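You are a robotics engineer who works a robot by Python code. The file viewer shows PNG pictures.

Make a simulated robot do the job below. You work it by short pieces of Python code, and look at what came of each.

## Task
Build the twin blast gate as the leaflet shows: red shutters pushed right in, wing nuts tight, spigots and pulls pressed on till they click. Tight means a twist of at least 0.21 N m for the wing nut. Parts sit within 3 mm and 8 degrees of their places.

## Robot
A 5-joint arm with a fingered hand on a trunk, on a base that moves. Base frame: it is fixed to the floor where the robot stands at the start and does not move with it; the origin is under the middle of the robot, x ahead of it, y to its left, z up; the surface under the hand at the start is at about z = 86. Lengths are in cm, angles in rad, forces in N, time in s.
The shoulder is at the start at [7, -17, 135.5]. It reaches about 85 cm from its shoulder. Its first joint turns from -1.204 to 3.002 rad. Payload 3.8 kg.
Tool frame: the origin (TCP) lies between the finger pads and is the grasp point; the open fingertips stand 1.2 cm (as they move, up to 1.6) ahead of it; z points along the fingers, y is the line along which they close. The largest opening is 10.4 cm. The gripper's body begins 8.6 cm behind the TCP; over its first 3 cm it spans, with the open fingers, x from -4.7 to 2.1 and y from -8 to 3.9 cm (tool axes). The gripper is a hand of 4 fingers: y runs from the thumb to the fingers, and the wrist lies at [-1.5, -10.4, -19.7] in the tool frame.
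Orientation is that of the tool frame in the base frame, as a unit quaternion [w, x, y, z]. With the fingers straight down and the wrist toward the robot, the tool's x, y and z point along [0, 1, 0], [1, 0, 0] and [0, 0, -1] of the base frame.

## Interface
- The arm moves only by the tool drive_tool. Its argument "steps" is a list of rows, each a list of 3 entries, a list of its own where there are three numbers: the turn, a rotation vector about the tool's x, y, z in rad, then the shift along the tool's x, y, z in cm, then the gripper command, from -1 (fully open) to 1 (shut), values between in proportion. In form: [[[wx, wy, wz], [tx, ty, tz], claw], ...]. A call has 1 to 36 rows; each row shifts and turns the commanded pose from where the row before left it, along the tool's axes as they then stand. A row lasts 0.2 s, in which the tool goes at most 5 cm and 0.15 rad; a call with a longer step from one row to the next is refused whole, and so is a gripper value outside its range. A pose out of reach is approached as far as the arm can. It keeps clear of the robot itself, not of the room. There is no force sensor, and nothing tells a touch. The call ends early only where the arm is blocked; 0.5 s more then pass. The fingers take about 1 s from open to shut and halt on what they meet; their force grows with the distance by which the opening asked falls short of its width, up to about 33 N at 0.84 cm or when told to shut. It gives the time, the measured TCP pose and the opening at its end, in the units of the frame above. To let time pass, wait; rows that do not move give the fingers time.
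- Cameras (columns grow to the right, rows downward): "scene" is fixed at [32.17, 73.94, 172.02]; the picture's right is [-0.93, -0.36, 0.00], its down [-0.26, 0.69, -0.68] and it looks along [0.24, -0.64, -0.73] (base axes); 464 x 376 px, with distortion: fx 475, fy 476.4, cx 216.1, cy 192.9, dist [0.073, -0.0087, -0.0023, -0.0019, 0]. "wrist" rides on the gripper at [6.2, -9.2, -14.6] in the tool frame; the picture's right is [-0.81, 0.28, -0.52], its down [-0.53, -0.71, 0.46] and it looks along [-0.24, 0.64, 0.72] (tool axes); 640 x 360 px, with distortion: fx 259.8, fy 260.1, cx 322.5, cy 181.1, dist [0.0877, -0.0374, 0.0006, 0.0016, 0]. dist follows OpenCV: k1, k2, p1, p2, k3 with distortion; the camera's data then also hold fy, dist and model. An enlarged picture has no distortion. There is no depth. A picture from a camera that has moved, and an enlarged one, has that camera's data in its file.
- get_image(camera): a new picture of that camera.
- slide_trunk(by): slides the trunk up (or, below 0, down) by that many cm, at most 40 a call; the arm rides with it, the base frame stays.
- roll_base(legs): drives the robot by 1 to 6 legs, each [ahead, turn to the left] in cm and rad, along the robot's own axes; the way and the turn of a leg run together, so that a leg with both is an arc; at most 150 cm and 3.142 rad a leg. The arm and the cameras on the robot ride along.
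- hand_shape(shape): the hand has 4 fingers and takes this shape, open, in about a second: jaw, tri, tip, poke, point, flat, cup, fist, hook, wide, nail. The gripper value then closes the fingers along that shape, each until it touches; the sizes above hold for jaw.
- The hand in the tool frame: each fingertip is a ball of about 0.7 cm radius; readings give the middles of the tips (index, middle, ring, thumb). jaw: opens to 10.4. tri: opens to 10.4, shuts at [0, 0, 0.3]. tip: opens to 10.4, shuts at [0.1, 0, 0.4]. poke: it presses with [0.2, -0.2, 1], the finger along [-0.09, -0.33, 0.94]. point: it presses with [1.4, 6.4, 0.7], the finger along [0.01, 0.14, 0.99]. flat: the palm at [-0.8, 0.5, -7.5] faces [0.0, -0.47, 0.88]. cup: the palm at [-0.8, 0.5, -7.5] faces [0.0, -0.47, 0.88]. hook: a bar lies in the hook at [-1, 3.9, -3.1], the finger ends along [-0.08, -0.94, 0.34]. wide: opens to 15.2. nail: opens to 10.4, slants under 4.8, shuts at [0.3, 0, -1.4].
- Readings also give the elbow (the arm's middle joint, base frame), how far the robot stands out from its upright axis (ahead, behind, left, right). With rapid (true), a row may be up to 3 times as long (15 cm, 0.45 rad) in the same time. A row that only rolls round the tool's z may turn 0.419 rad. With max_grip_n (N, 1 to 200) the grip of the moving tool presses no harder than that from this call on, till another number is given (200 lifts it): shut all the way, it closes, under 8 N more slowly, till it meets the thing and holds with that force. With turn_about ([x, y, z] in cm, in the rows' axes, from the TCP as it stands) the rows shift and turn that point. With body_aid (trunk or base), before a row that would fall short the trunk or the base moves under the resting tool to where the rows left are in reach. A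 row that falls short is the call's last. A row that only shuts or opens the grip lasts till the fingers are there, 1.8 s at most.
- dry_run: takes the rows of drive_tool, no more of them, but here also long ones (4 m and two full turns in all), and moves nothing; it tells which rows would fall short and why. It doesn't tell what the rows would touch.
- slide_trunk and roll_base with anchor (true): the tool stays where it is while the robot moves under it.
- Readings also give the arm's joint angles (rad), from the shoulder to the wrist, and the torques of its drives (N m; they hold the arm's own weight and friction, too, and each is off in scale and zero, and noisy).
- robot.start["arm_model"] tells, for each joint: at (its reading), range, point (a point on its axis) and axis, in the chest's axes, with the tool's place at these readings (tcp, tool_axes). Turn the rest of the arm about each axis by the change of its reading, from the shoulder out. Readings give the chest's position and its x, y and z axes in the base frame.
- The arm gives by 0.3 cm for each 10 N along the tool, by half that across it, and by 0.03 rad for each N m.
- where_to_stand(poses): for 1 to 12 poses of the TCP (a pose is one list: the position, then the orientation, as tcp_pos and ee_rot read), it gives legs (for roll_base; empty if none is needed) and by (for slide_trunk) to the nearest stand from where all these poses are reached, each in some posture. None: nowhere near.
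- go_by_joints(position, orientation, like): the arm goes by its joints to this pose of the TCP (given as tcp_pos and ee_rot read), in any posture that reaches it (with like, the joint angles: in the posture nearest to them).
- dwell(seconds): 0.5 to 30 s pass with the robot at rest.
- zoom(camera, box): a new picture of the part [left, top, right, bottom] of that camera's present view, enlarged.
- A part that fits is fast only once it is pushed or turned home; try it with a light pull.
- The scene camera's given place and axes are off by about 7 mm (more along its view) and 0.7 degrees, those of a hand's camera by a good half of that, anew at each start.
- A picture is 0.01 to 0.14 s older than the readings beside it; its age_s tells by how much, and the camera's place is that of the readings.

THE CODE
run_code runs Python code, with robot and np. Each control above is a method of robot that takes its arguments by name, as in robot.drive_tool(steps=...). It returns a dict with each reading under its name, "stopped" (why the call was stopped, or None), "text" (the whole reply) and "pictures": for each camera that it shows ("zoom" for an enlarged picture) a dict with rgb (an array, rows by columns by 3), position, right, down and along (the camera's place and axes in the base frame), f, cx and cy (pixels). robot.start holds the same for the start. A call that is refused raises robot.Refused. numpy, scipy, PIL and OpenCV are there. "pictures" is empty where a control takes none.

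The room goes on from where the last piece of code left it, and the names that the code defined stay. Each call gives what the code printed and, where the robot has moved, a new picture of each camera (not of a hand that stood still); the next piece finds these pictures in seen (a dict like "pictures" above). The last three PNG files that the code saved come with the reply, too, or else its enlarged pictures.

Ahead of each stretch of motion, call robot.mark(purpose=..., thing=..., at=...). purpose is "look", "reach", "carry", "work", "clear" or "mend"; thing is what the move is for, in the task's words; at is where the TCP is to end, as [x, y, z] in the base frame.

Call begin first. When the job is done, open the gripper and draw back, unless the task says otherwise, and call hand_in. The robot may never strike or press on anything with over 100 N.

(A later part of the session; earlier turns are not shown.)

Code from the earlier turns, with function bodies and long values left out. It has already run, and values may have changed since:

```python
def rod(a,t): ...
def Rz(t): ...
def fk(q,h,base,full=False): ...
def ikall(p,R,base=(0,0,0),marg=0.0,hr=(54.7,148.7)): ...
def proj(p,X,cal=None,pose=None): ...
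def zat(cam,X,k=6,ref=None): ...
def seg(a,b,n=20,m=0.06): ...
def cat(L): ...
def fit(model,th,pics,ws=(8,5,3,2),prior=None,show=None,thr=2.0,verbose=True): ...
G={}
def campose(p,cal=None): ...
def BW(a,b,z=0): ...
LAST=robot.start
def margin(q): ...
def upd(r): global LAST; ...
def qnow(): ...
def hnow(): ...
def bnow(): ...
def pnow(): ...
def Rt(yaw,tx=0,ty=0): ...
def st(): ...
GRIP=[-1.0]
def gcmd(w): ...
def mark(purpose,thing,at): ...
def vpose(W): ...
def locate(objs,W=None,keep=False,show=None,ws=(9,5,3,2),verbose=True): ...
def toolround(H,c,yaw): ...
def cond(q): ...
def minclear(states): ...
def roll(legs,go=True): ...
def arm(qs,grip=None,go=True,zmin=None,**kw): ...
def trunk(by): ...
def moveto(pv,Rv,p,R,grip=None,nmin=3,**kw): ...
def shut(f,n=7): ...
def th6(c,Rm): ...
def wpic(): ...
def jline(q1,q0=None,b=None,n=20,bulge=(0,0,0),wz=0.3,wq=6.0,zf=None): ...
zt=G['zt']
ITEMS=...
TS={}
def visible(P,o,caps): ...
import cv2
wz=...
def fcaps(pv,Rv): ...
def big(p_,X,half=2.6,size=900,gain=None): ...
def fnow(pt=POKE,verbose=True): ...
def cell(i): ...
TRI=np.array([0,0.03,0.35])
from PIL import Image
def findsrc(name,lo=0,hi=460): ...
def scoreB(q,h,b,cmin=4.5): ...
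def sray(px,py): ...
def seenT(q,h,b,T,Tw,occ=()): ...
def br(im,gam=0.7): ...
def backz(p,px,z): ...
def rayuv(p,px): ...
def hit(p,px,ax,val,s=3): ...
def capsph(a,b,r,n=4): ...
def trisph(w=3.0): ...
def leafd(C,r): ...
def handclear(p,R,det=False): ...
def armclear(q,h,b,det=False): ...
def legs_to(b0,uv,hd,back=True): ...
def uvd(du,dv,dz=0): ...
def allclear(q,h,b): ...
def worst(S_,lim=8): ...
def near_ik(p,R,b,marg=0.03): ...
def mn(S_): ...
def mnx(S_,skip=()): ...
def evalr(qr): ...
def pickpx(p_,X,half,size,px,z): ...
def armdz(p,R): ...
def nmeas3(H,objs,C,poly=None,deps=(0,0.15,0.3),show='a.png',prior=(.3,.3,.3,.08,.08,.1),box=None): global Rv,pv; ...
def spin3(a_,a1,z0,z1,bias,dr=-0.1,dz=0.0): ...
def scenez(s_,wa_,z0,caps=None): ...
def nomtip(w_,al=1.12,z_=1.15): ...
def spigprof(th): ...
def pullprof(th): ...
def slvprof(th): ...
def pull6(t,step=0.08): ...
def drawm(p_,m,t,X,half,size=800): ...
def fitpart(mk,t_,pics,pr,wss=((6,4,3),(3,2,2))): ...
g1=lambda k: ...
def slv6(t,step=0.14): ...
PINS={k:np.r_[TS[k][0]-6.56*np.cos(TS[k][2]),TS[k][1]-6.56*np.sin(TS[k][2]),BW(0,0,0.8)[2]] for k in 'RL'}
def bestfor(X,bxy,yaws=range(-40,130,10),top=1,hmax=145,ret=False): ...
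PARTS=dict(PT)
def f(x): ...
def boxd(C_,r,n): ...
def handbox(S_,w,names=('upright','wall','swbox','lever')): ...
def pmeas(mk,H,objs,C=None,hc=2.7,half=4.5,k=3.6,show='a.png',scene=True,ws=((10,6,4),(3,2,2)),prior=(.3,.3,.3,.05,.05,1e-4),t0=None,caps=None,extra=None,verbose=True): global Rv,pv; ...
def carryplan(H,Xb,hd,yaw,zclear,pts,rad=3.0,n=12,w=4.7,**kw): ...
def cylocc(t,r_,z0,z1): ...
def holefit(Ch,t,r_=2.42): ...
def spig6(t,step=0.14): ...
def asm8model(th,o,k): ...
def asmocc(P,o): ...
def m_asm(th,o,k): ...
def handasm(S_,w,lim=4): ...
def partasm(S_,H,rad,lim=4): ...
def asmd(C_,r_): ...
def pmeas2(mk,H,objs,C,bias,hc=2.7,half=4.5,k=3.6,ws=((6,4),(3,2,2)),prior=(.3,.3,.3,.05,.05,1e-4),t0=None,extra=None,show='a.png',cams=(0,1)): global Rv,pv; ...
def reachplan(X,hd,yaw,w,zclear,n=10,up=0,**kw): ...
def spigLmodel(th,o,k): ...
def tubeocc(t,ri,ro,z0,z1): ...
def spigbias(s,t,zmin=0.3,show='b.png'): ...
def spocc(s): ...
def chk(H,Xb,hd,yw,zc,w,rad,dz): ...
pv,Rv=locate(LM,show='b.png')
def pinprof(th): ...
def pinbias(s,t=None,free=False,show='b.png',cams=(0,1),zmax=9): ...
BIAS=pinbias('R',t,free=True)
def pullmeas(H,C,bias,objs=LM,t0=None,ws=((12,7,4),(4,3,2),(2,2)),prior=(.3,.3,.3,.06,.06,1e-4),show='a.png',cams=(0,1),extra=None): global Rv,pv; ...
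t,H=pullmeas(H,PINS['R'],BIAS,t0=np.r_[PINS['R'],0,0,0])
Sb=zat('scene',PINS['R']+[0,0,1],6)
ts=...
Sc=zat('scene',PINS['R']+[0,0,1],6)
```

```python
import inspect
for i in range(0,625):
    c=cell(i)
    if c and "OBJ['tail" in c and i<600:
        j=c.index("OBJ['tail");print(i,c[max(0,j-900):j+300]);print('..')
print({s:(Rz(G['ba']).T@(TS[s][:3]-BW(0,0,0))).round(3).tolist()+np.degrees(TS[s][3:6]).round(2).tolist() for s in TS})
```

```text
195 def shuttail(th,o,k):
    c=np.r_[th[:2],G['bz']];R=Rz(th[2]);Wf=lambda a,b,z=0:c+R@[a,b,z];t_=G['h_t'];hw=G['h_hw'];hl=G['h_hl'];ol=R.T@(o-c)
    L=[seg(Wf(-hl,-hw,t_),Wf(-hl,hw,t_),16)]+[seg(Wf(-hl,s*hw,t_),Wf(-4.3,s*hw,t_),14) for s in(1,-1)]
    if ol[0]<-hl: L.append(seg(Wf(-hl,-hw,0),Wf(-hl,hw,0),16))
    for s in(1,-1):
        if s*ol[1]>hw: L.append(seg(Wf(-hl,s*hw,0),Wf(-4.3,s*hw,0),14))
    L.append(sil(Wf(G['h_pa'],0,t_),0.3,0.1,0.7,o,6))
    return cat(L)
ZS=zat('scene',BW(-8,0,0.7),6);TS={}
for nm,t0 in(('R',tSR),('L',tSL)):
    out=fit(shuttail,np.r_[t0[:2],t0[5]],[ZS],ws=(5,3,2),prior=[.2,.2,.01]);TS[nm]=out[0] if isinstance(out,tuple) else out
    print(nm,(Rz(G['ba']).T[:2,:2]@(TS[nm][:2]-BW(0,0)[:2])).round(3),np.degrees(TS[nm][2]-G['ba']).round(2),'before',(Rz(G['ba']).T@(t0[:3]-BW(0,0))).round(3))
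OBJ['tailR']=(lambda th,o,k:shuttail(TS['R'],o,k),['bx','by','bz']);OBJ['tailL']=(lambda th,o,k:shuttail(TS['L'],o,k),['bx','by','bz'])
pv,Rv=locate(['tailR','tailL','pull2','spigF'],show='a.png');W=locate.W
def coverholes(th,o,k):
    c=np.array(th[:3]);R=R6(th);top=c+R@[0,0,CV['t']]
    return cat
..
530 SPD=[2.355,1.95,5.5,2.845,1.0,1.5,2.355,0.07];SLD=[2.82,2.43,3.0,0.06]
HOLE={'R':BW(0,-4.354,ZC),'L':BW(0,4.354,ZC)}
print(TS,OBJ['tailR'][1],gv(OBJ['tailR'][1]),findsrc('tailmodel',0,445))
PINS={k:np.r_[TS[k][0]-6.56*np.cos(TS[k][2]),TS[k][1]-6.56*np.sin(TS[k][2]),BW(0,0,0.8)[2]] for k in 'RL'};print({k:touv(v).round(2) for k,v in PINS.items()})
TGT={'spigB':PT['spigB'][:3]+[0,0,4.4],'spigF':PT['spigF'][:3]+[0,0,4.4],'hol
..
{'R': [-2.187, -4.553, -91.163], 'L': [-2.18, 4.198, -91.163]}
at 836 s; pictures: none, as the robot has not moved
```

```python
print({k:round(float(G[k]),3) for k in ('h_t','h_hw','h_hl','h_pa')})
print([k for k in G if isinstance(k,str) and (k.startswith('s_') or k.startswith('b_') or k.startswith('h_'))][:40])
def tail6(th,o,k):
    c=np.array(th[:3]);R=Rz(th[3])@rod(np.array([0,1.,0]),th[4]);Wf=lambda a,b,z=0:c+R@[a,b,z];t_=G['h_t'];hw=G['h_hw'];hl=G['h_hl'];ol=R.T@(o-c)
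    L=[seg(Wf(-hl,-hw,t_),Wf(-hl,hw,t_),24)]+[seg(Wf(-hl,s*hw,t_),Wf(-4.3,s*hw,t_),20) for s in(1,-1)]
    if ol[0]<-hl: L.append(seg(Wf(-hl,-hw,0),Wf(-hl,hw,0),24))
    for s in(1,-1):
        if s*ol[1]>hw: L.append(seg(Wf(-hl,s*hw,0),Wf(-4.3,s*hw,0),20))
    return cat(L)
PULLS=['R']
def tailmeas(s,cams=(0,1),free=(.3,.3,.003,.03,.03),show='a.png',objs=('asm8',),hand=True):
    global pv,Rv
    if objs and 0 in cams: pv,Rv=locate(list(objs),verbose=False)
    t0=np.r_[TS[s][:2],G['bz'],TS[s][2],0];X=PINS[s];pics=[(wz(locate.W,X,3.5) if i==0 else zat('scene',X,6)) for i in cams];cp=fcaps(pv,Rv) if hand else [];ms=[]
    for p_ in pics:
        o=campose(p_)[0];P,T=tail6(t0,o,0);k=visible(P,o,[(a,b,r_*1.15) for a,b,r_ in cp])
        for s2 in PULLS: k&=cylocc(np.r_[PINS[s2],0,0,0],1.5,1.3,2.9)(P,o)&cylocc(np.r_[PINS[s2],0,0,0],1.05,0,1.5)(P,o)
        ms.append(k)
    def m(th,o,i): P,T=tail6(th,o,i);return P[ms[i]],T[ms[i]]
    th=fit(m,t0,pics,ws=(9,6,4,3,2),prior=list(free));ims=[]
    for i,(p_,(E,nn,ok)) in enumerate(zip(pics,fit.obs)):
        im,M=big(p_,X,5,800);P,_=m(th,campose(p_)[0],i)
        for u_,v_ in proj(p_,P[ok])@M[:,:2].T+M[:,2]: cv2.circle(im,(int(u_),int(v_)),2,(0,255,0),-1)
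        ims.append(im)
    Image.fromarray(np.hstack(ims)).save(show)
    A=Rz(G['ba']).T;R=Rz(th[3])@rod(np.array([0,1.,0]),th[4]);print(s,'centre',(A@(th[:3]-BW(0,0,0))).round(3),'yaw %.2f pitch %.2f'%(np.degrees(th[3]-G['ba']),np.degrees(th[4])),'pin',(A@(th[:3]+R@[-6.56,0,0.8]-BW(0,0,0))).round(3));return th
thR=tailmeas('R');thL=tailmeas('L',show='b.png')
thR=tailmeas('R',cams=(1,),show='c.png')
```

```text
{'h_t': 0.751, 'h_hw': 2.793, 'h_hl': 8.239, 'h_pa': -6.56}
['b_sa', 'b_sb', 'b_hb', 'b_rr', 'b_pl', 'b_pw', 'b_rs', 'b_hs', 'b_ri', 'b_dz', 'b_rp', 's_hl', 's_hw', 's_t', 's_rh', 'h_hl', 'h_hw', 'h_t', 'h_ha', 'h_rh', 'h_pa']
fit [45.508 -9.291 90.85  -0.304  0.031] n 153 med 0.49 inl 0.79
R centre [-2.503 -4.431  0.002] yaw 0.58 pitch 1.76 pin [-9.035 -4.497  1.003]
fit [48.387 -1.093 90.85  -0.315  0.007] n 208 med 0.23 inl 0.77
L centre [-2.297  4.255  0.002] yaw -0.03 pitch 0.41 pin [-8.851  4.258  0.848]
fit [45.64  -9.432 90.849 -0.299  0.01 ] n 94 med 0.12 inl 1.0
R centre [-2.334 -4.525  0.   ] yaw 0.88 pitch 0.59 pin [-8.884 -4.626  0.868]
at 836 s; pictures: a.png, b.png, c.png
```

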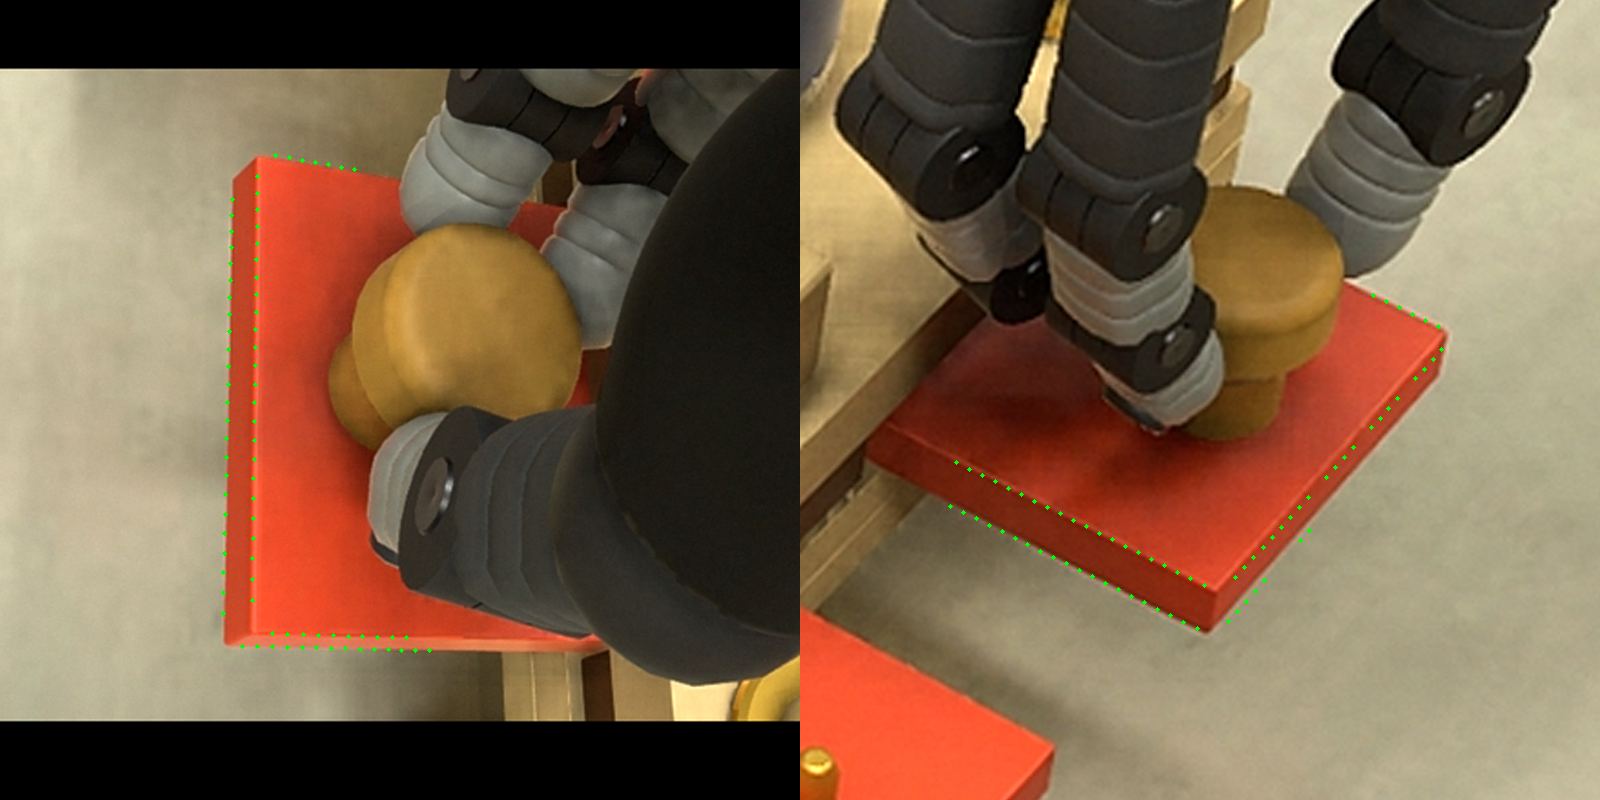

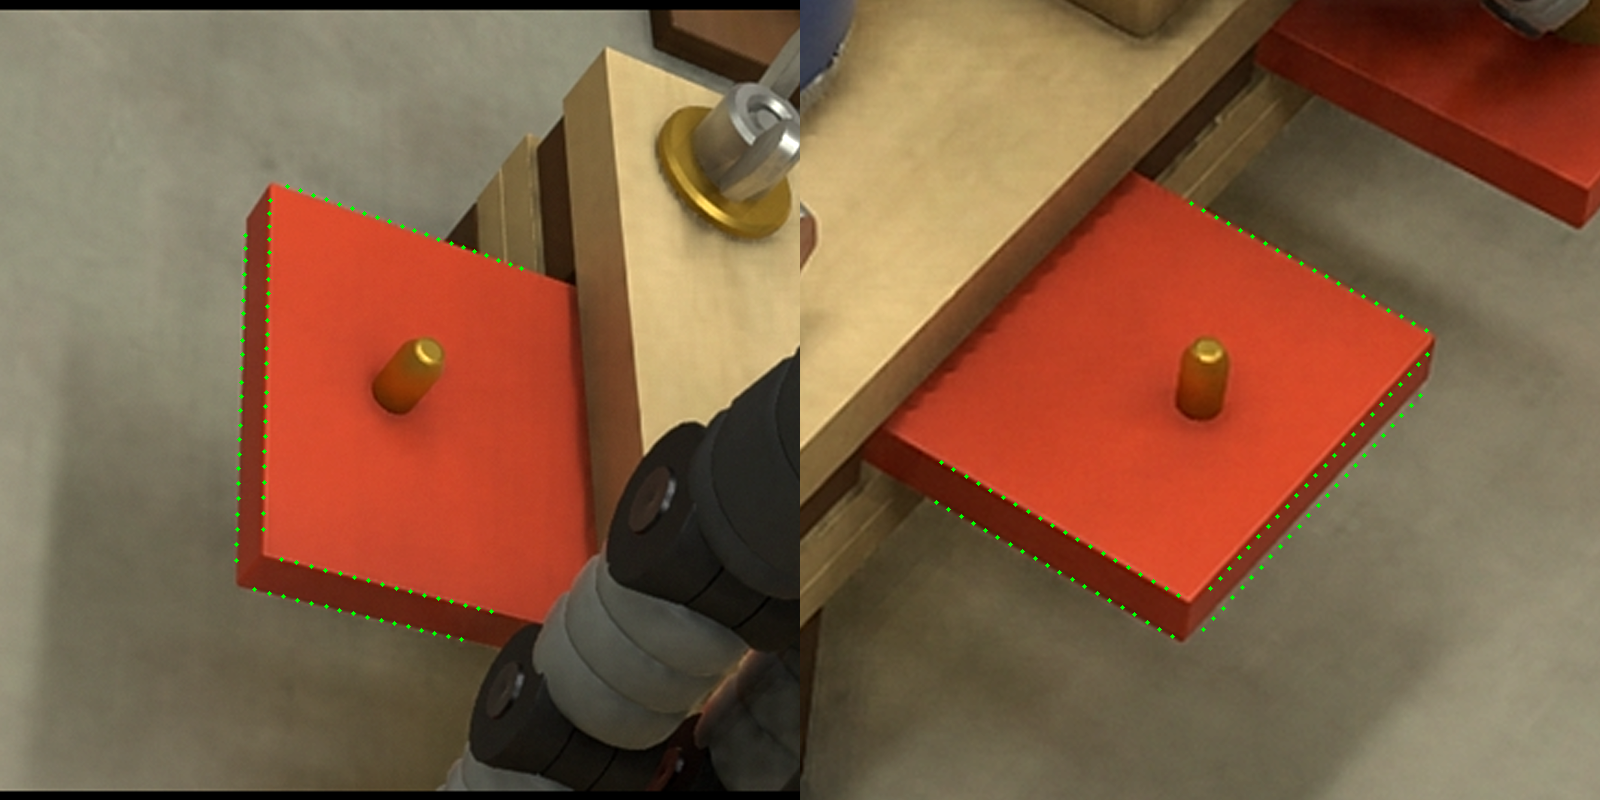

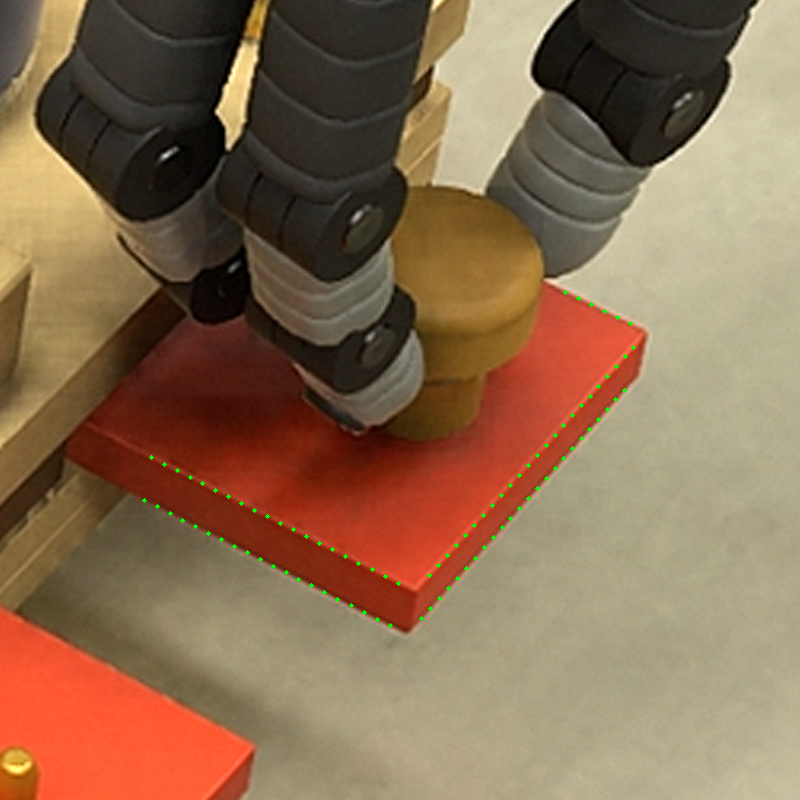

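```python
pv,Rv=locate(['asm8','tailL'],verbose=False)
d=Rz(G['ba'])@np.array([0.45,0.14,0]);mark('work','shutter',pv+d)
q,dza,dz=armdz(pv+d,Rv);print(q-qnow(),dza)
GRIP[0]=1.0
trunk(-0.15-dza);arm(q,nmin=3,max_grip_n=8);st();fnow(TRI)
thR=tailmeas('R',cams=(1,),show='c.png')
```

```text
[ 0.01   0.011 -0.001  0.006  0.015] 0.4981085955665776
t 837.7 tcp [39.95 -7.25 94.12] ypr [49.652 -0.215  0.079] w 1.44 q [-0.946  2.032  1.758  0.483  1.054] h 131.08 base [ 12.57   37.86  -17.308] moderr [ 0.147  0.002 -0.053] [ 0.001 -0.001 -0.001] tq [10.81  8.32 -0.69  0.17  0.26]
F [4.6 1.3 0.5] |F| 4.8 dir 16 resid [-0.05  0.33  0.01 -0.04  0.07]
fit [45.779 -9.417 90.849 -0.327  0.007] n 94 med 0.14 inl 1.0
R centre [-2.207 -4.467  0.   ] yaw -0.73 pitch 0.42 pin [-8.76  -4.384  0.848]
at 838 s; pictures: scene, wrist, c.png
```

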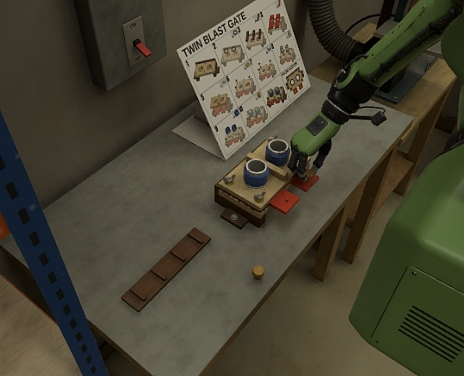

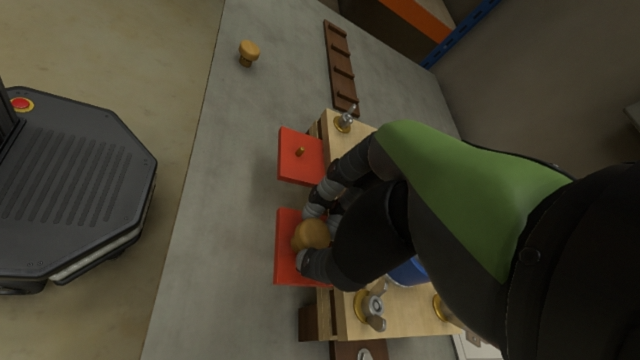

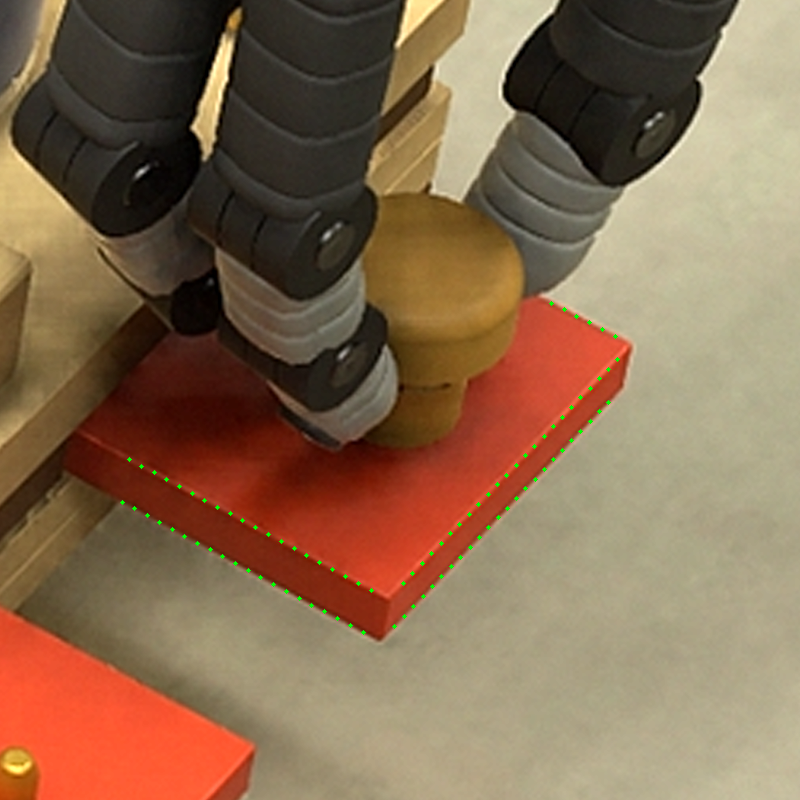

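```python
TS['R']=np.r_[thR[:2],thR[3]];PINS['R']=np.r_[TS['R'][0]-6.56*np.cos(TS['R'][2]),TS['R'][1]-6.56*np.sin(TS['R'][2]),PINS['R'][2]]
ITEMS['pullR']=(tuple(PINS['R'][:2]),1.25,PINS['R'][2]+2.53-zt);ITEMS['pinL']=(tuple(PINS['L'][:2]),0.3,PINS['L'][2]+1.0-zt)
XP=PARTS['pull2'][:3]+[0,0,2.0];res=[]
for hd in np.arange(-15,45,2.5):
    b=np.r_[bnow()[:2],np.radians(hd)]
    for yw in range(20,130,5):
        R_=Rt(yw)
        for q,h in ikall(XP-R_@TRI,R_,b,marg=0.05,hr=(100,145)):
            s_,c=cond(q);res.append((6*max(0,0.15-margin(q))/0.2+max(0,s_-1.0)*2+max(0,c-4.5)*0.4+0.5*np.linalg.norm(q-qnow())+0.005*abs(hd+17),hd,yw,q,h,b))
res.sort(key=lambda x:x[0])
for o in res[:10]: print(round(o[0],2),o[1],o[2],o[3].round(2),round(o[4],1),np.round(cond(o[3]),2),round(margin(o[3]),2),minclear([(o[3],o[4],o[5])]))
```

```text
0.54 5.0 70 [-1.    1.95  2.34 -0.14  0.98] 126.1 [0.99 4.34] 0.15 (np.float64(26.855756560255013), 'upright')
0.65 5.0 75 [-1.01  1.99  2.32 -0.08  0.95] 126.0 [0.98 4.2 ] 0.15 (np.float64(26.804319117599515), 'upright')
0.75 5.0 80 [-1.01  2.04  2.29 -0.01  0.91] 126.0 [0.98 4.1 ] 0.14 (np.float64(26.792998784424544), 'upright')
0.77 5.0 65 [-1.    1.91  2.37 -0.21  1.02] 126.0 [1.02 4.53] 0.15 (np.float64(26.946800710550463), 'upright')
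0.78 2.5 80 [-0.95  2.11  2.32  0.    0.97] 123.9 [1.15 4.53] 0.19 (np.float64(26.792912325300538), 'upright')
0.8 2.5 85 [-0.96  2.16  2.3   0.07  0.93] 123.7 [1.17 4.5 ] 0.2 (np.float64(26.821717602886217), 'upright')
0.81 2.5 75 [-0.95  2.07  2.35 -0.06  1.  ] 124.0 [1.13 4.6 ] 0.17 (np.float64(26.80440142803372), 'upright')
0.85 5.0 85 [-1.01  2.08  2.27  0.05  0.87] 125.9 [0.98 4.04] 0.14 (np.float64(26.8218037133446), 'upright')
0.87 2.5 90 [-0.96  2.2   2.28  0.13  0.89] 123.5 [1.21 4.52] 0.2 (np.float64(26.890635049871168), 'upright')
0.96 5.0 90 [-1.02  2.13  2.25  0.1   0.83] 125.7 [1.   4.01] 0.13 (np.float64(26.89061926477374), 'upright')
at 838 s; pictures: none, as the robot has not moved
```

```python
Q,h,hh,legs=reachplan(XP,5,70,4.4,93,up=3.0,n=12,wz=0.3)
print([fk(x,hh,bnow())[0].round(1).tolist() for x in Q[1::2]])
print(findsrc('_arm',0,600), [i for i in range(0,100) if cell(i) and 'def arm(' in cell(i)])
S_=[(qnow(),x,bnow()) for x in np.linspace(hnow(),hh,8)];print(handasm(S_,3.2))
```

```text
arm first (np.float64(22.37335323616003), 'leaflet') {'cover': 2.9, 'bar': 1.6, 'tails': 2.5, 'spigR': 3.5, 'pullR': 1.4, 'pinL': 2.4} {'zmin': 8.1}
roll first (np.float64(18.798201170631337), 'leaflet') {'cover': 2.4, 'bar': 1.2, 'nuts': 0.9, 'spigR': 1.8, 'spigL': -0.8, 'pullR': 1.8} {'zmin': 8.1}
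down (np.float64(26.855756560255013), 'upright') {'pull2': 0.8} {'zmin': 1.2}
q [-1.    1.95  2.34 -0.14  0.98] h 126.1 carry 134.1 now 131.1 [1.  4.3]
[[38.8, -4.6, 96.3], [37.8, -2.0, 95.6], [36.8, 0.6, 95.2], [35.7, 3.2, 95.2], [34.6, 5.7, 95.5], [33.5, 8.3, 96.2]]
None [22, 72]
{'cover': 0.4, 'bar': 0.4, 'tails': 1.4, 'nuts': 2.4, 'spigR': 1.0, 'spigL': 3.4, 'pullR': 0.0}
at 838 s; pictures: none, as the robot has not moved
```

```python
mark('clear','pull',pnow()+[0,0,3.5])
GRIP[0]=gcmd(3.6);upd(robot.drive_tool(steps=[[[0,0,0],[0,0,0],gcmd(3.6)]]*2,max_grip_n=15))
trunk(3.6)
mark('reach','pull',XP+[0,0,0.35])
Q=jline(Q[-1],n=12);arm(Q,grip=gcmd(4.4),zmin=95);roll(legs);trunk(h+2.8-hnow());st()
t,_=pmeas(pull6,None,None,PARTS['pull2'][:3],hc=1.3,half=3,k=5,t0=PARTS['pull2'],prior=(.8,.8,.02,.003,.003,1e-4),scene=False,ws=((16,10,6,4),(3,2,2)));print(Rv.T@(t[:3]-pv))
thR=tailmeas('R',cams=(1,),show='c.png',hand=False)
```

```text
t 845.2 tcp [43.42 18.34 91.15] ypr [70.077 -0.02  -0.113] w 4.31 q [-1.     1.953  2.339 -0.14   0.986] h 129.04 base [12.66  37.99   4.916] moderr [ 0.087 -0.155 -0.082] [ 0.001 -0.002  0.   ] tq [6.66 5.35 1.9  0.45 0.2 ]
fit [43.108 18.403 85.924 -0.005  0.004 -0.   ] n 136 med 0.22 inl 0.95
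tilt [-0.3  0.1] off [-0.033 -0.085  0.044] H [0.172 0.071 5.263] n [136]
tips in part frame [[0.28, 2.87, 4.87], [1.89, 2.24, 4.92], [-0.84, -2.99, 4.97]]
[0.172 0.071 5.263]
fit [45.791 -9.391 90.849 -0.328 -0.001] n 71 med 0.05 inl 0.93
R centre [-2.203 -4.439  0.   ] yaw -0.81 pitch -0.06 pin [-8.763 -4.346  0.793]
at 845 s; pictures: scene, wrist, a.png, c.png
```

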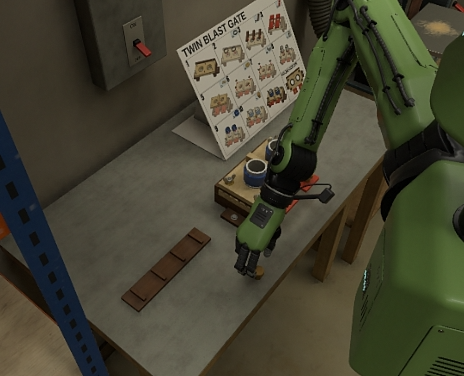

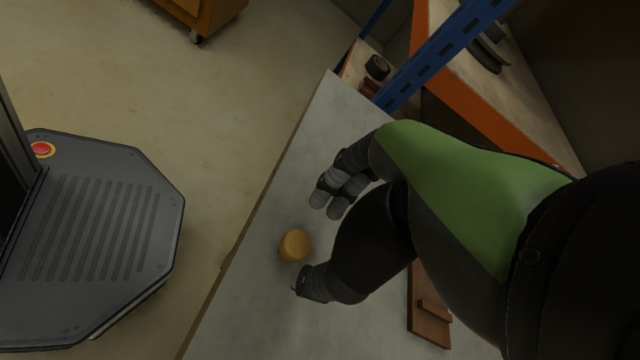

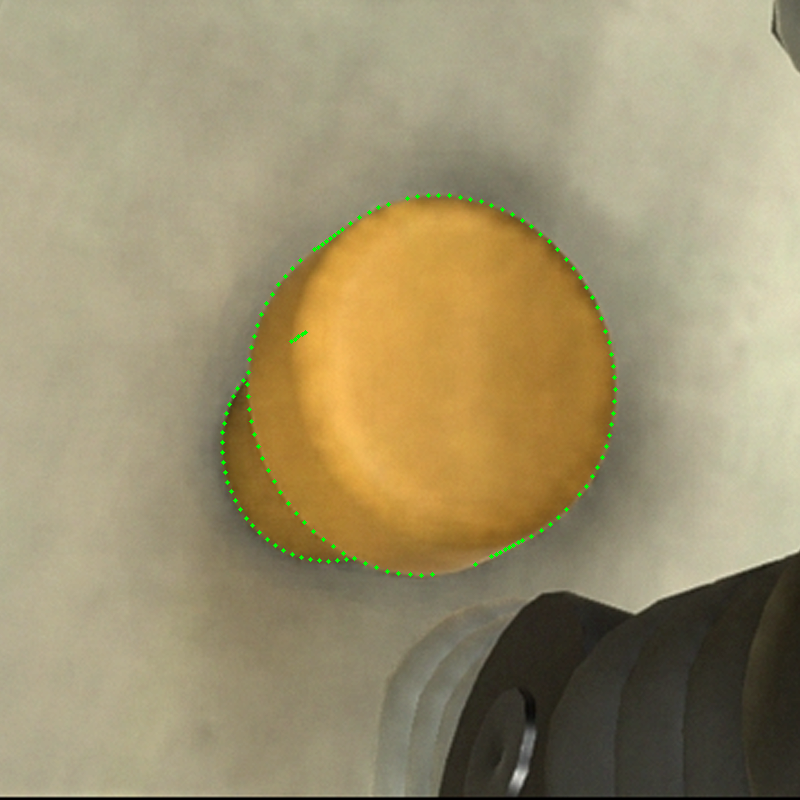

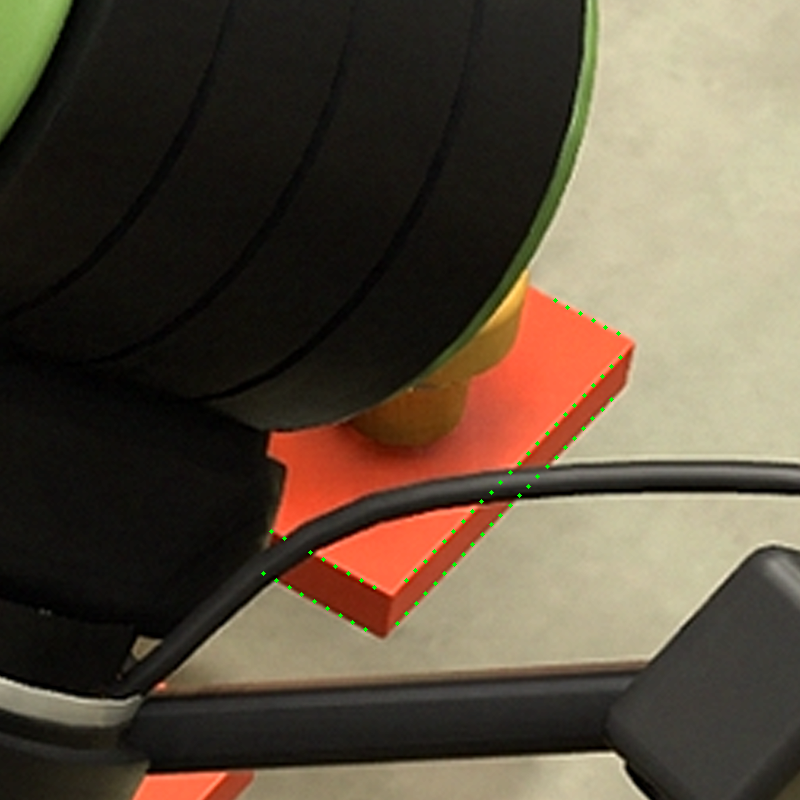

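```python
dz=moveto(pv,Rv,t[:3]-Rv@np.array([0.0,-0.05,2.3]),Rv);trunk(dz)
t2,_=pmeas(pull6,None,None,t[:3],hc=1.3,half=3,k=5,t0=t,prior=(.8,.8,.02,.003,.003,1e-4),scene=False,ws=((16,10,6,4),(3,2,2)),show=None);e=Rv.T@(t2[:3]-pv);print(e)
assert np.hypot(e[0],e[1])<0.3
shut(7,5);st();print(np.array(LAST['fingertips']))
locate.W=wpic();pv,Rv=vpose(locate.W)
t,H=pullmeas(None,t2[:3],[(0,0),(0,0)],objs=None,t0=t2,cams=(0,),prior=(.3,.3,.03,.06,.06,1e-4))
```

```text
fit [43.029 18.422 85.994 -0.005  0.005  0.   ] n 104 med 0.25 inl 0.99
tilt [-0.4  0.2] off [-0.081 -0.006  0.07 ] H [ 0.045 -0.114  2.298] n [104]
tips in part frame [[0.23, 3.09, 1.91], [1.84, 2.46, 1.97], [-0.89, -2.77, 2.0]]
[ 0.045 -0.114  2.298]
t 849.4 tcp [43.23 18.58 88.06] ypr [70.077 -0.02  -0.113] w 1.59 q [-0.997  1.955  2.347 -0.147  0.988] h 125.75 base [12.71  37.89   4.916] moderr [-0.109  0.004 -0.044] [ 0.001 -0.    -0.001] tq [6.92 5.77 2.08 0.34 0.25]
[[ 0.9   1.49  0.51]
 [-0.94  1.44  0.4 ]
 [-2.48 -0.5  -6.5 ]
 [-0.03 -1.82  0.36]]
fit [43.024 18.355 86.06  -0.02   0.01   0.   ] n 87 med 0.17 inl 1.0
tilt [-1.2  0.2] off [ 0.016 -0.065  0.066] H [ 0.022 -0.148  2.2  ] n [87]
at 849 s; pictures: scene, wrist, a.png
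```

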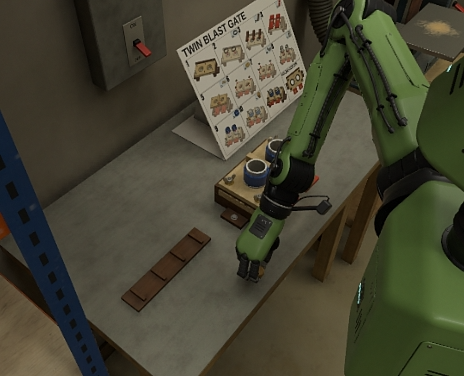

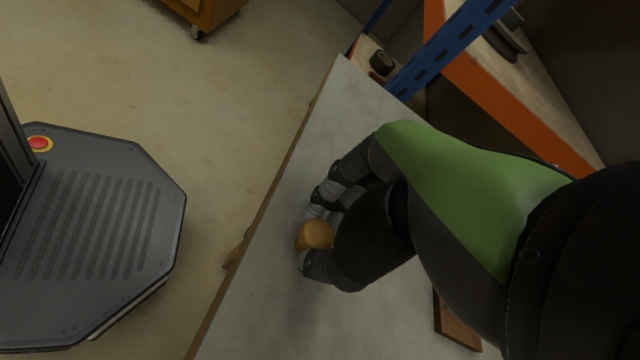

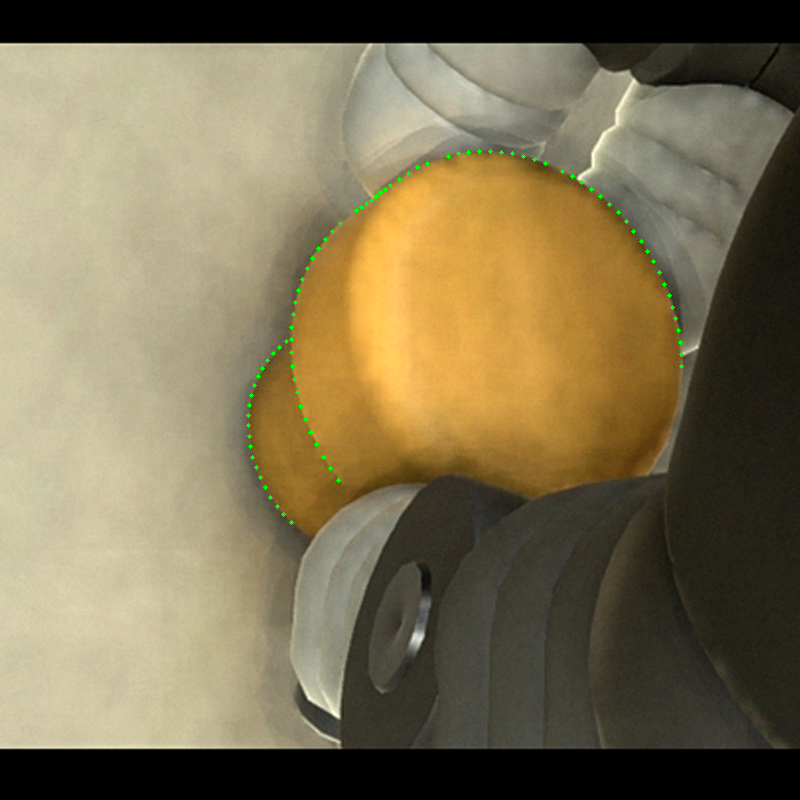

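```python
ITEMS.pop('pull2');ITEMS.pop('pinL')
H=(H[0],Rv.T)
for zc in (95,96,97): Q,h,hh,legs,p=chk(H,PINS['L']+[0,0,2],-12.5,54,zc,2.0,1.25,2.0)
```

```text
arm first (np.float64(23.615244644677965), 'leaflet') {'table': 8.2, 'wall': 41.8, 'leaflet': 19.1, 'asm': -2.4} {'zmin': 9.3}
roll first (np.float64(24.15972002028655), 'leaflet') {'table': 8.2, 'wall': 47.8, 'leaflet': 24.1, 'asm': -3.3} {'zmin': 9.3}
q [-0.94  2.04  1.97  0.26  1.07] h 133.2 carry 134.5 now 125.8 [0.9 3.1]
  arm first -12.5 54 {'cover': 3.1, 'bar': 3.7, 'nuts': 0.9, 'spigL': 2.9} {'cover': 2.1, 'bar': 3.4, 'tails': 3.4, 'nuts': 0.0, 'spigL': 3.3}
  roll first {'cover': 3.3, 'bar': 3.7, 'tails': 3.7, 'nuts': 2.4, 'spigL': 3.3} {'cover': 2.5, 'bar': 3.4, 'tails': 2.5, 'nuts': 3.5}
  down {'cover': 0.6, 'bar': 2.7, 'tails': 1.1, 'nuts': 0.7, 'spigL': 1.2} {'cover': 0.4, 'bar': 2.7, 'tails': 1.0, 'nuts': 0.4, 'spigL': 1.2, 'pullR': 3.6} (np.float64(22.61940266037707), 'leaflet')
arm first (np.float64(24.078147430627503), 'leaflet') {'table': 9.2, 'wall': 41.8, 'leaflet': 19.4, 'asm': -1.4} {'zmin': 10.3}
roll first (np.float64(24.624715532773756), 'leaflet') {'table': 9.2, 'wall': 47.8, 'leaflet': 24.6, 'asm': -2.3} {'zmin': 10.3}
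q [-0.94  2.04  1.97  0.26  1.07] h 133.2 carry 135.5 now 125.8 [0.9 3.1]
  arm first -12.5 54 {'nuts': 1.9, 'spigL': 3.2} {'cover': 3.1, 'bar': 3.6, 'nuts': 0.9, 'spigL': 3.3}
  roll first {'nuts': 3.0, 'spigL': 3.7} {'cover': 3.4, 'bar': 3.6, 'tails': 3.5, 'nuts': 3.6}
  down {'cover': 0.6, 'bar': 2.7, 'tails': 1.1, 'nuts': 0.7, 'spigL': 1.2} {'cover': 0.4, 'bar': 2.7, 'tails': 1.0, 'nuts': 0.4, 'spigL': 1.2, 'pullR': 3.6} (np.float64(22.61940266037707), 'leaflet')
arm first (np.float64(24.541581380758764), 'leaflet') {'table': 10.2, 'wall': 41.8, 'leaflet': 19.9, 'asm': -0.4} {'zmin': 11.3}
roll first (np.float64(25.09103411245818), 'leaflet') {'table': 10.2, 'wall': 47.8, 'leaflet': 25.1, 'asm': -1.3} {'zmin': 11.3}
q [-0.94  2.04  1.97  0.26  1.07] h 133.2 carry 136.5 now 125.8 [0.9 3.1]
  arm first -12.5 54 {'nuts': 2.9, 'spigL': 3.4} {'nuts': 1.9, 'spigL': 3.3}
  roll first {'nuts': 3.7, 'spigL': 3.9} {'nuts': 3.9}
  down {'cover': 0.6, 'bar': 2.7, 'tails': 1.1, 'nuts': 0.7, 'spigL': 1.2} {'cover': 0.4, 'bar': 2.7, 'tails': 1.0, 'nuts': 0.4, 'spigL': 1.2, 'pullR': 3.6} (np.float64(22.61940266037707), 'leaflet')
at 849 s; pictures: none, as the robot has not moved
```

```python
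Q,h,hh,legs,p=carryplan(H,PINS['L']+[0,0,2],-12.5,54,95.3,[(0,0,0)],wz=0.2,n=12,w=2.0)
mark('carry','pull',p-[0,0,2.0])
trunk(hh-hnow());roll(legs)
p,R_=toolround(H,PINS['L']+[0,0,2],54);q,h=near_ik(p,R_,bnow());Q=jline(q,n=10,wz=0.3);S_=[(x,hnow(),bnow()) for x in Q];c=partasm(S_,H,1.25);print(c,handasm(S_,2.0),h,hnow())
assert min(c.values())>2
arm(Q,zmin=96);st()
LM2=['asm8','tailL']
pv,Rv=locate(LM2,show='c.png')
BIAS=pinbias('L',th6(pv+Rv@H[0],Rv@H[1]))
t,H=pullmeas(H,PINS['L'],BIAS,objs=None)
```

```text
arm first (np.float64(23.75454288504092), 'leaflet') {'table': 8.5, 'wall': 41.8, 'leaflet': 19.1, 'asm': -2.1} {'zmin': 9.6}
roll first (np.float64(24.299075665651902), 'leaflet') {'table': 8.5, 'wall': 47.8, 'leaflet': 24.2, 'asm': -3.0} {'zmin': 9.6}
q [-0.94  2.04  1.97  0.26  1.07] h 133.2 carry 134.8 now 125.8 [0.9 3.1]
{'cover': 2.8, 'bar': 3.4, 'tails': 3.0, 'nuts': 3.5} {'cover': 3.7, 'bar': 3.9, 'nuts': 2.6, 'spigL': 3.6} 133.22722350689236 134.97
t 854.2 tcp [42.38  0.96 97.42] ypr [53.891 -0.218  0.071] w 1.59 q [-0.939  2.035  1.97   0.267  1.07 ] h 134.97 base [ 12.68   37.87  -12.334] moderr [-0.034 -0.028 -0.239] [ 0.002 -0.002 -0.002] tq [9.1  7.36 0.5  0.28 0.24]
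vis [42.371  0.937 97.456] [53.873 -0.068  0.314] adj [ 0.471  1.488  0.067 -0.022 -0.043 -0.153] n [('asm8', 24), ('tailL', 83)] med 0.26 inl 0.95
fit [-0.012 -0.005] n 99 med 0.17 inl 0.89
fit [0.008 0.055] n 98 med 0.16 inl 0.96
bias [array([-0.01 , -0.009]), array([-0.009,  0.055])]
fit [42.286  0.786 95.216 -0.02   0.019 -0.282] n 157 med 0.32 inl 0.78
tilt [-1.4  0.7] off [ 0.06  -0.047  3.568] H [-0.032 -0.175  2.24 ] n [85, 72]
at 854 s; pictures: scene, wrist, c.png, b.png, a.png
```

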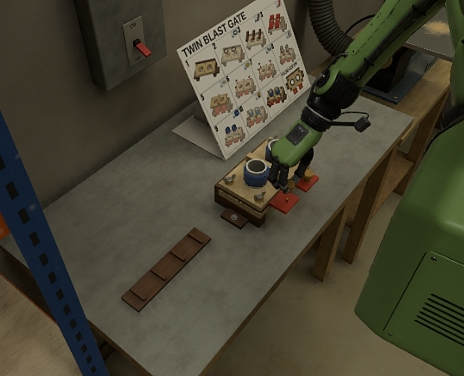

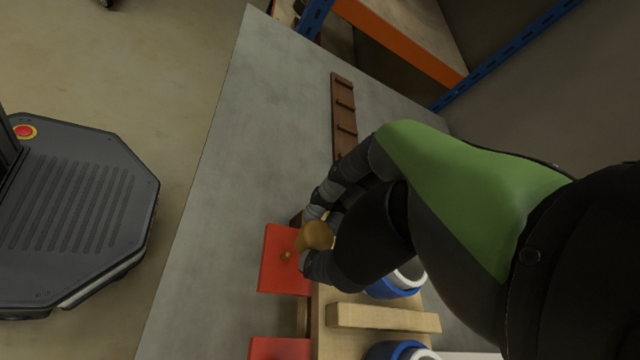

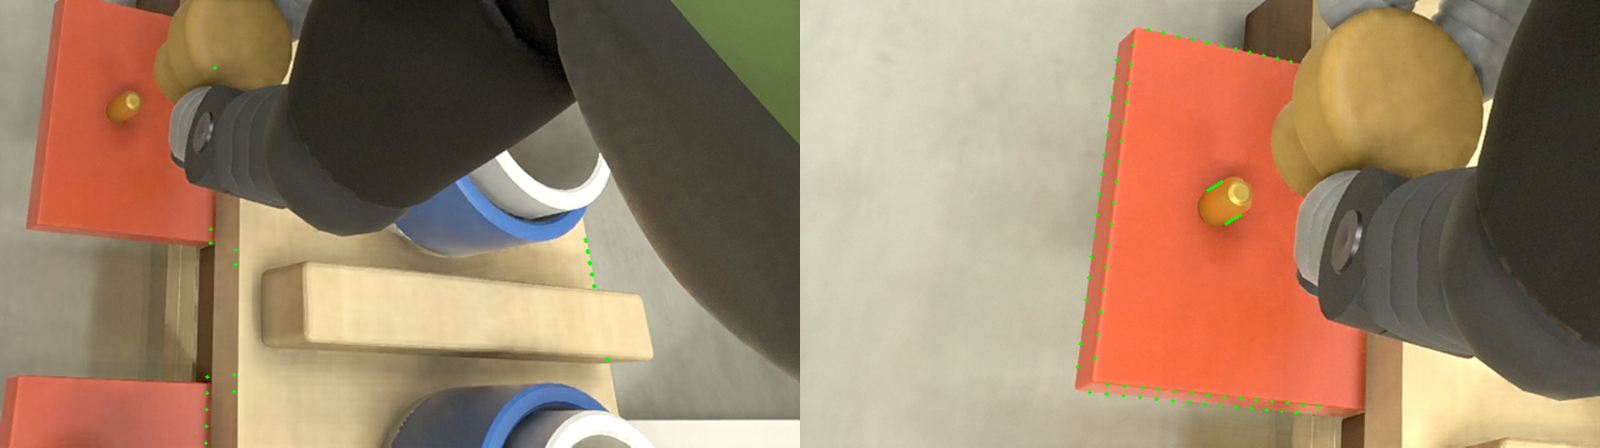

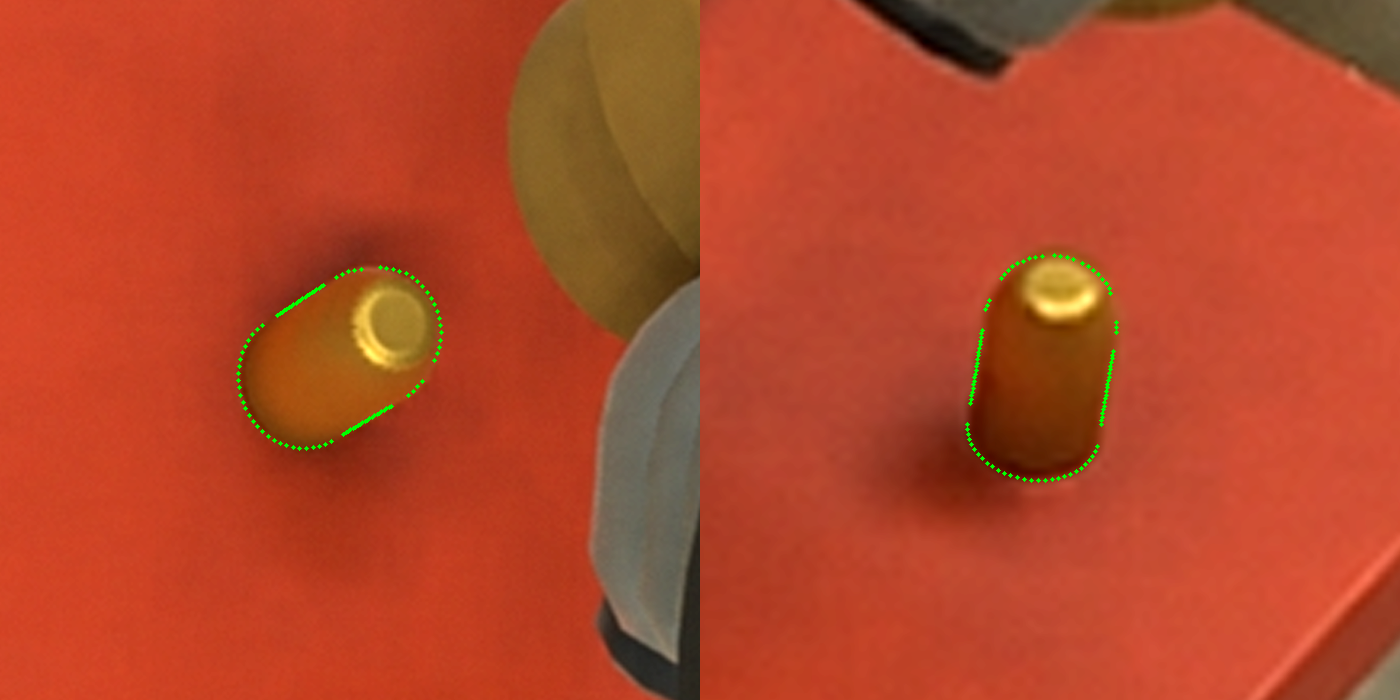

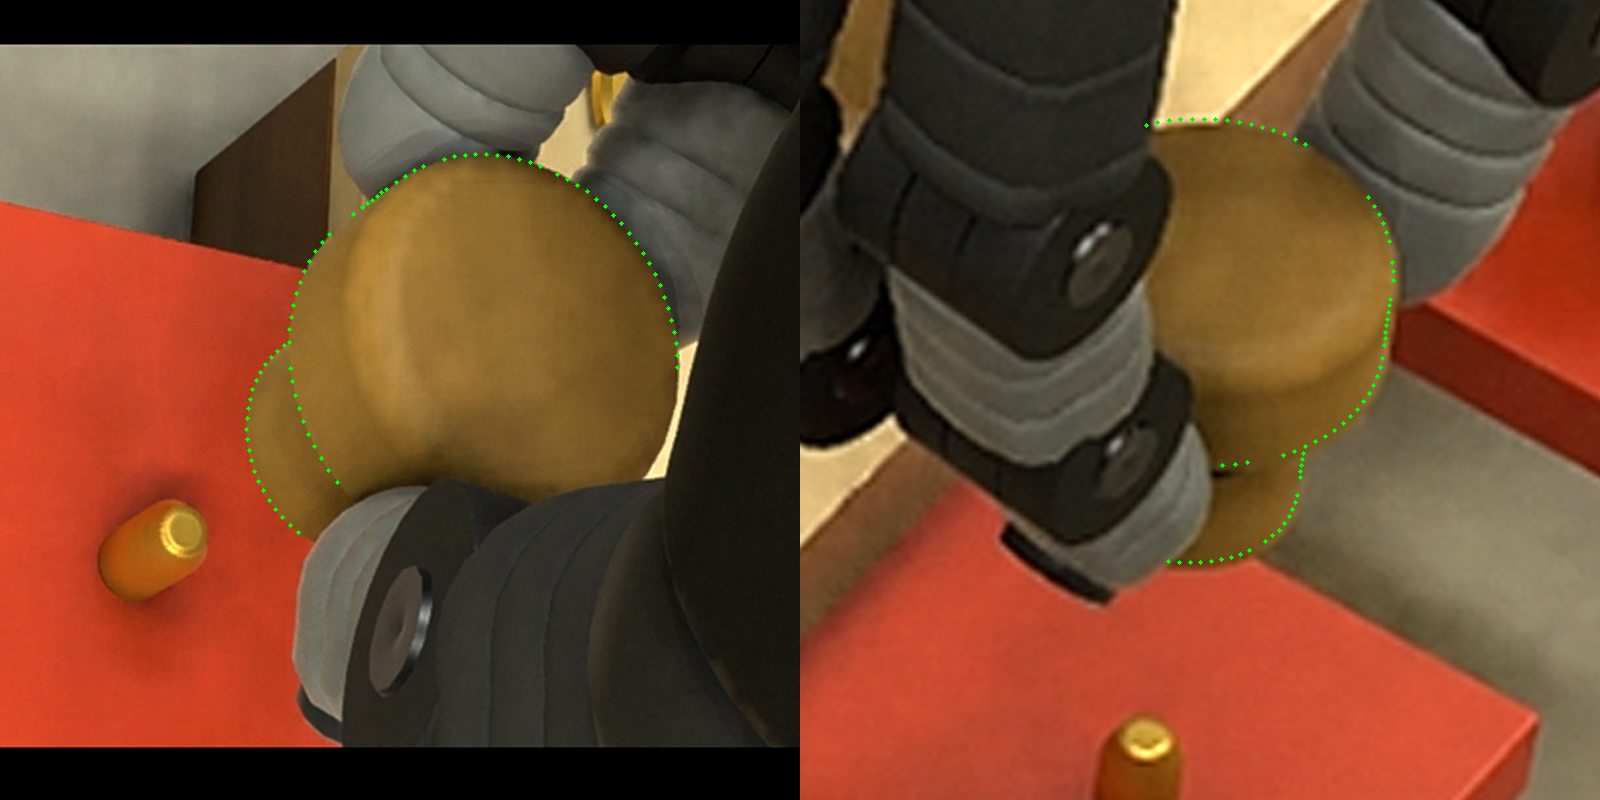

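```python
trunk(1.4-3.55);st()
t,H=pullmeas(H,PINS['L'],BIAS,objs=LM2);B2=pinbias('L',t,zmax=0.6)
```

```text
t 855.2 tcp [42.38  0.96 95.33] ypr [53.891  0.     0.   ] w 1.65 q [-0.939  2.037  1.972  0.264  1.072] h 132.57 base [ 12.66   37.93  -12.334] moderr [-0.023 -0.129  0.061] [-0.001 -0.001 -0.001] tq [8.5  6.47 0.3  0.28 0.19]
fit [42.302  0.794 93.099 -0.019  0.02  -0.281] n 159 med 0.2 inl 0.96
tilt [-1.4  0.7] off [ 0.073 -0.035  1.45 ] H [-0.018 -0.226  2.183] n [87, 72]
fit [-0.019 -0.007] n 25 med 0.14 inl 0.96
fit [0.009 0.043] n 62 med 0.1 inl 1.0
bias [array([-0.016, -0.013]), array([-0.004,  0.044])]
at 855 s; pictures: scene, wrist, a.png, b.png
```

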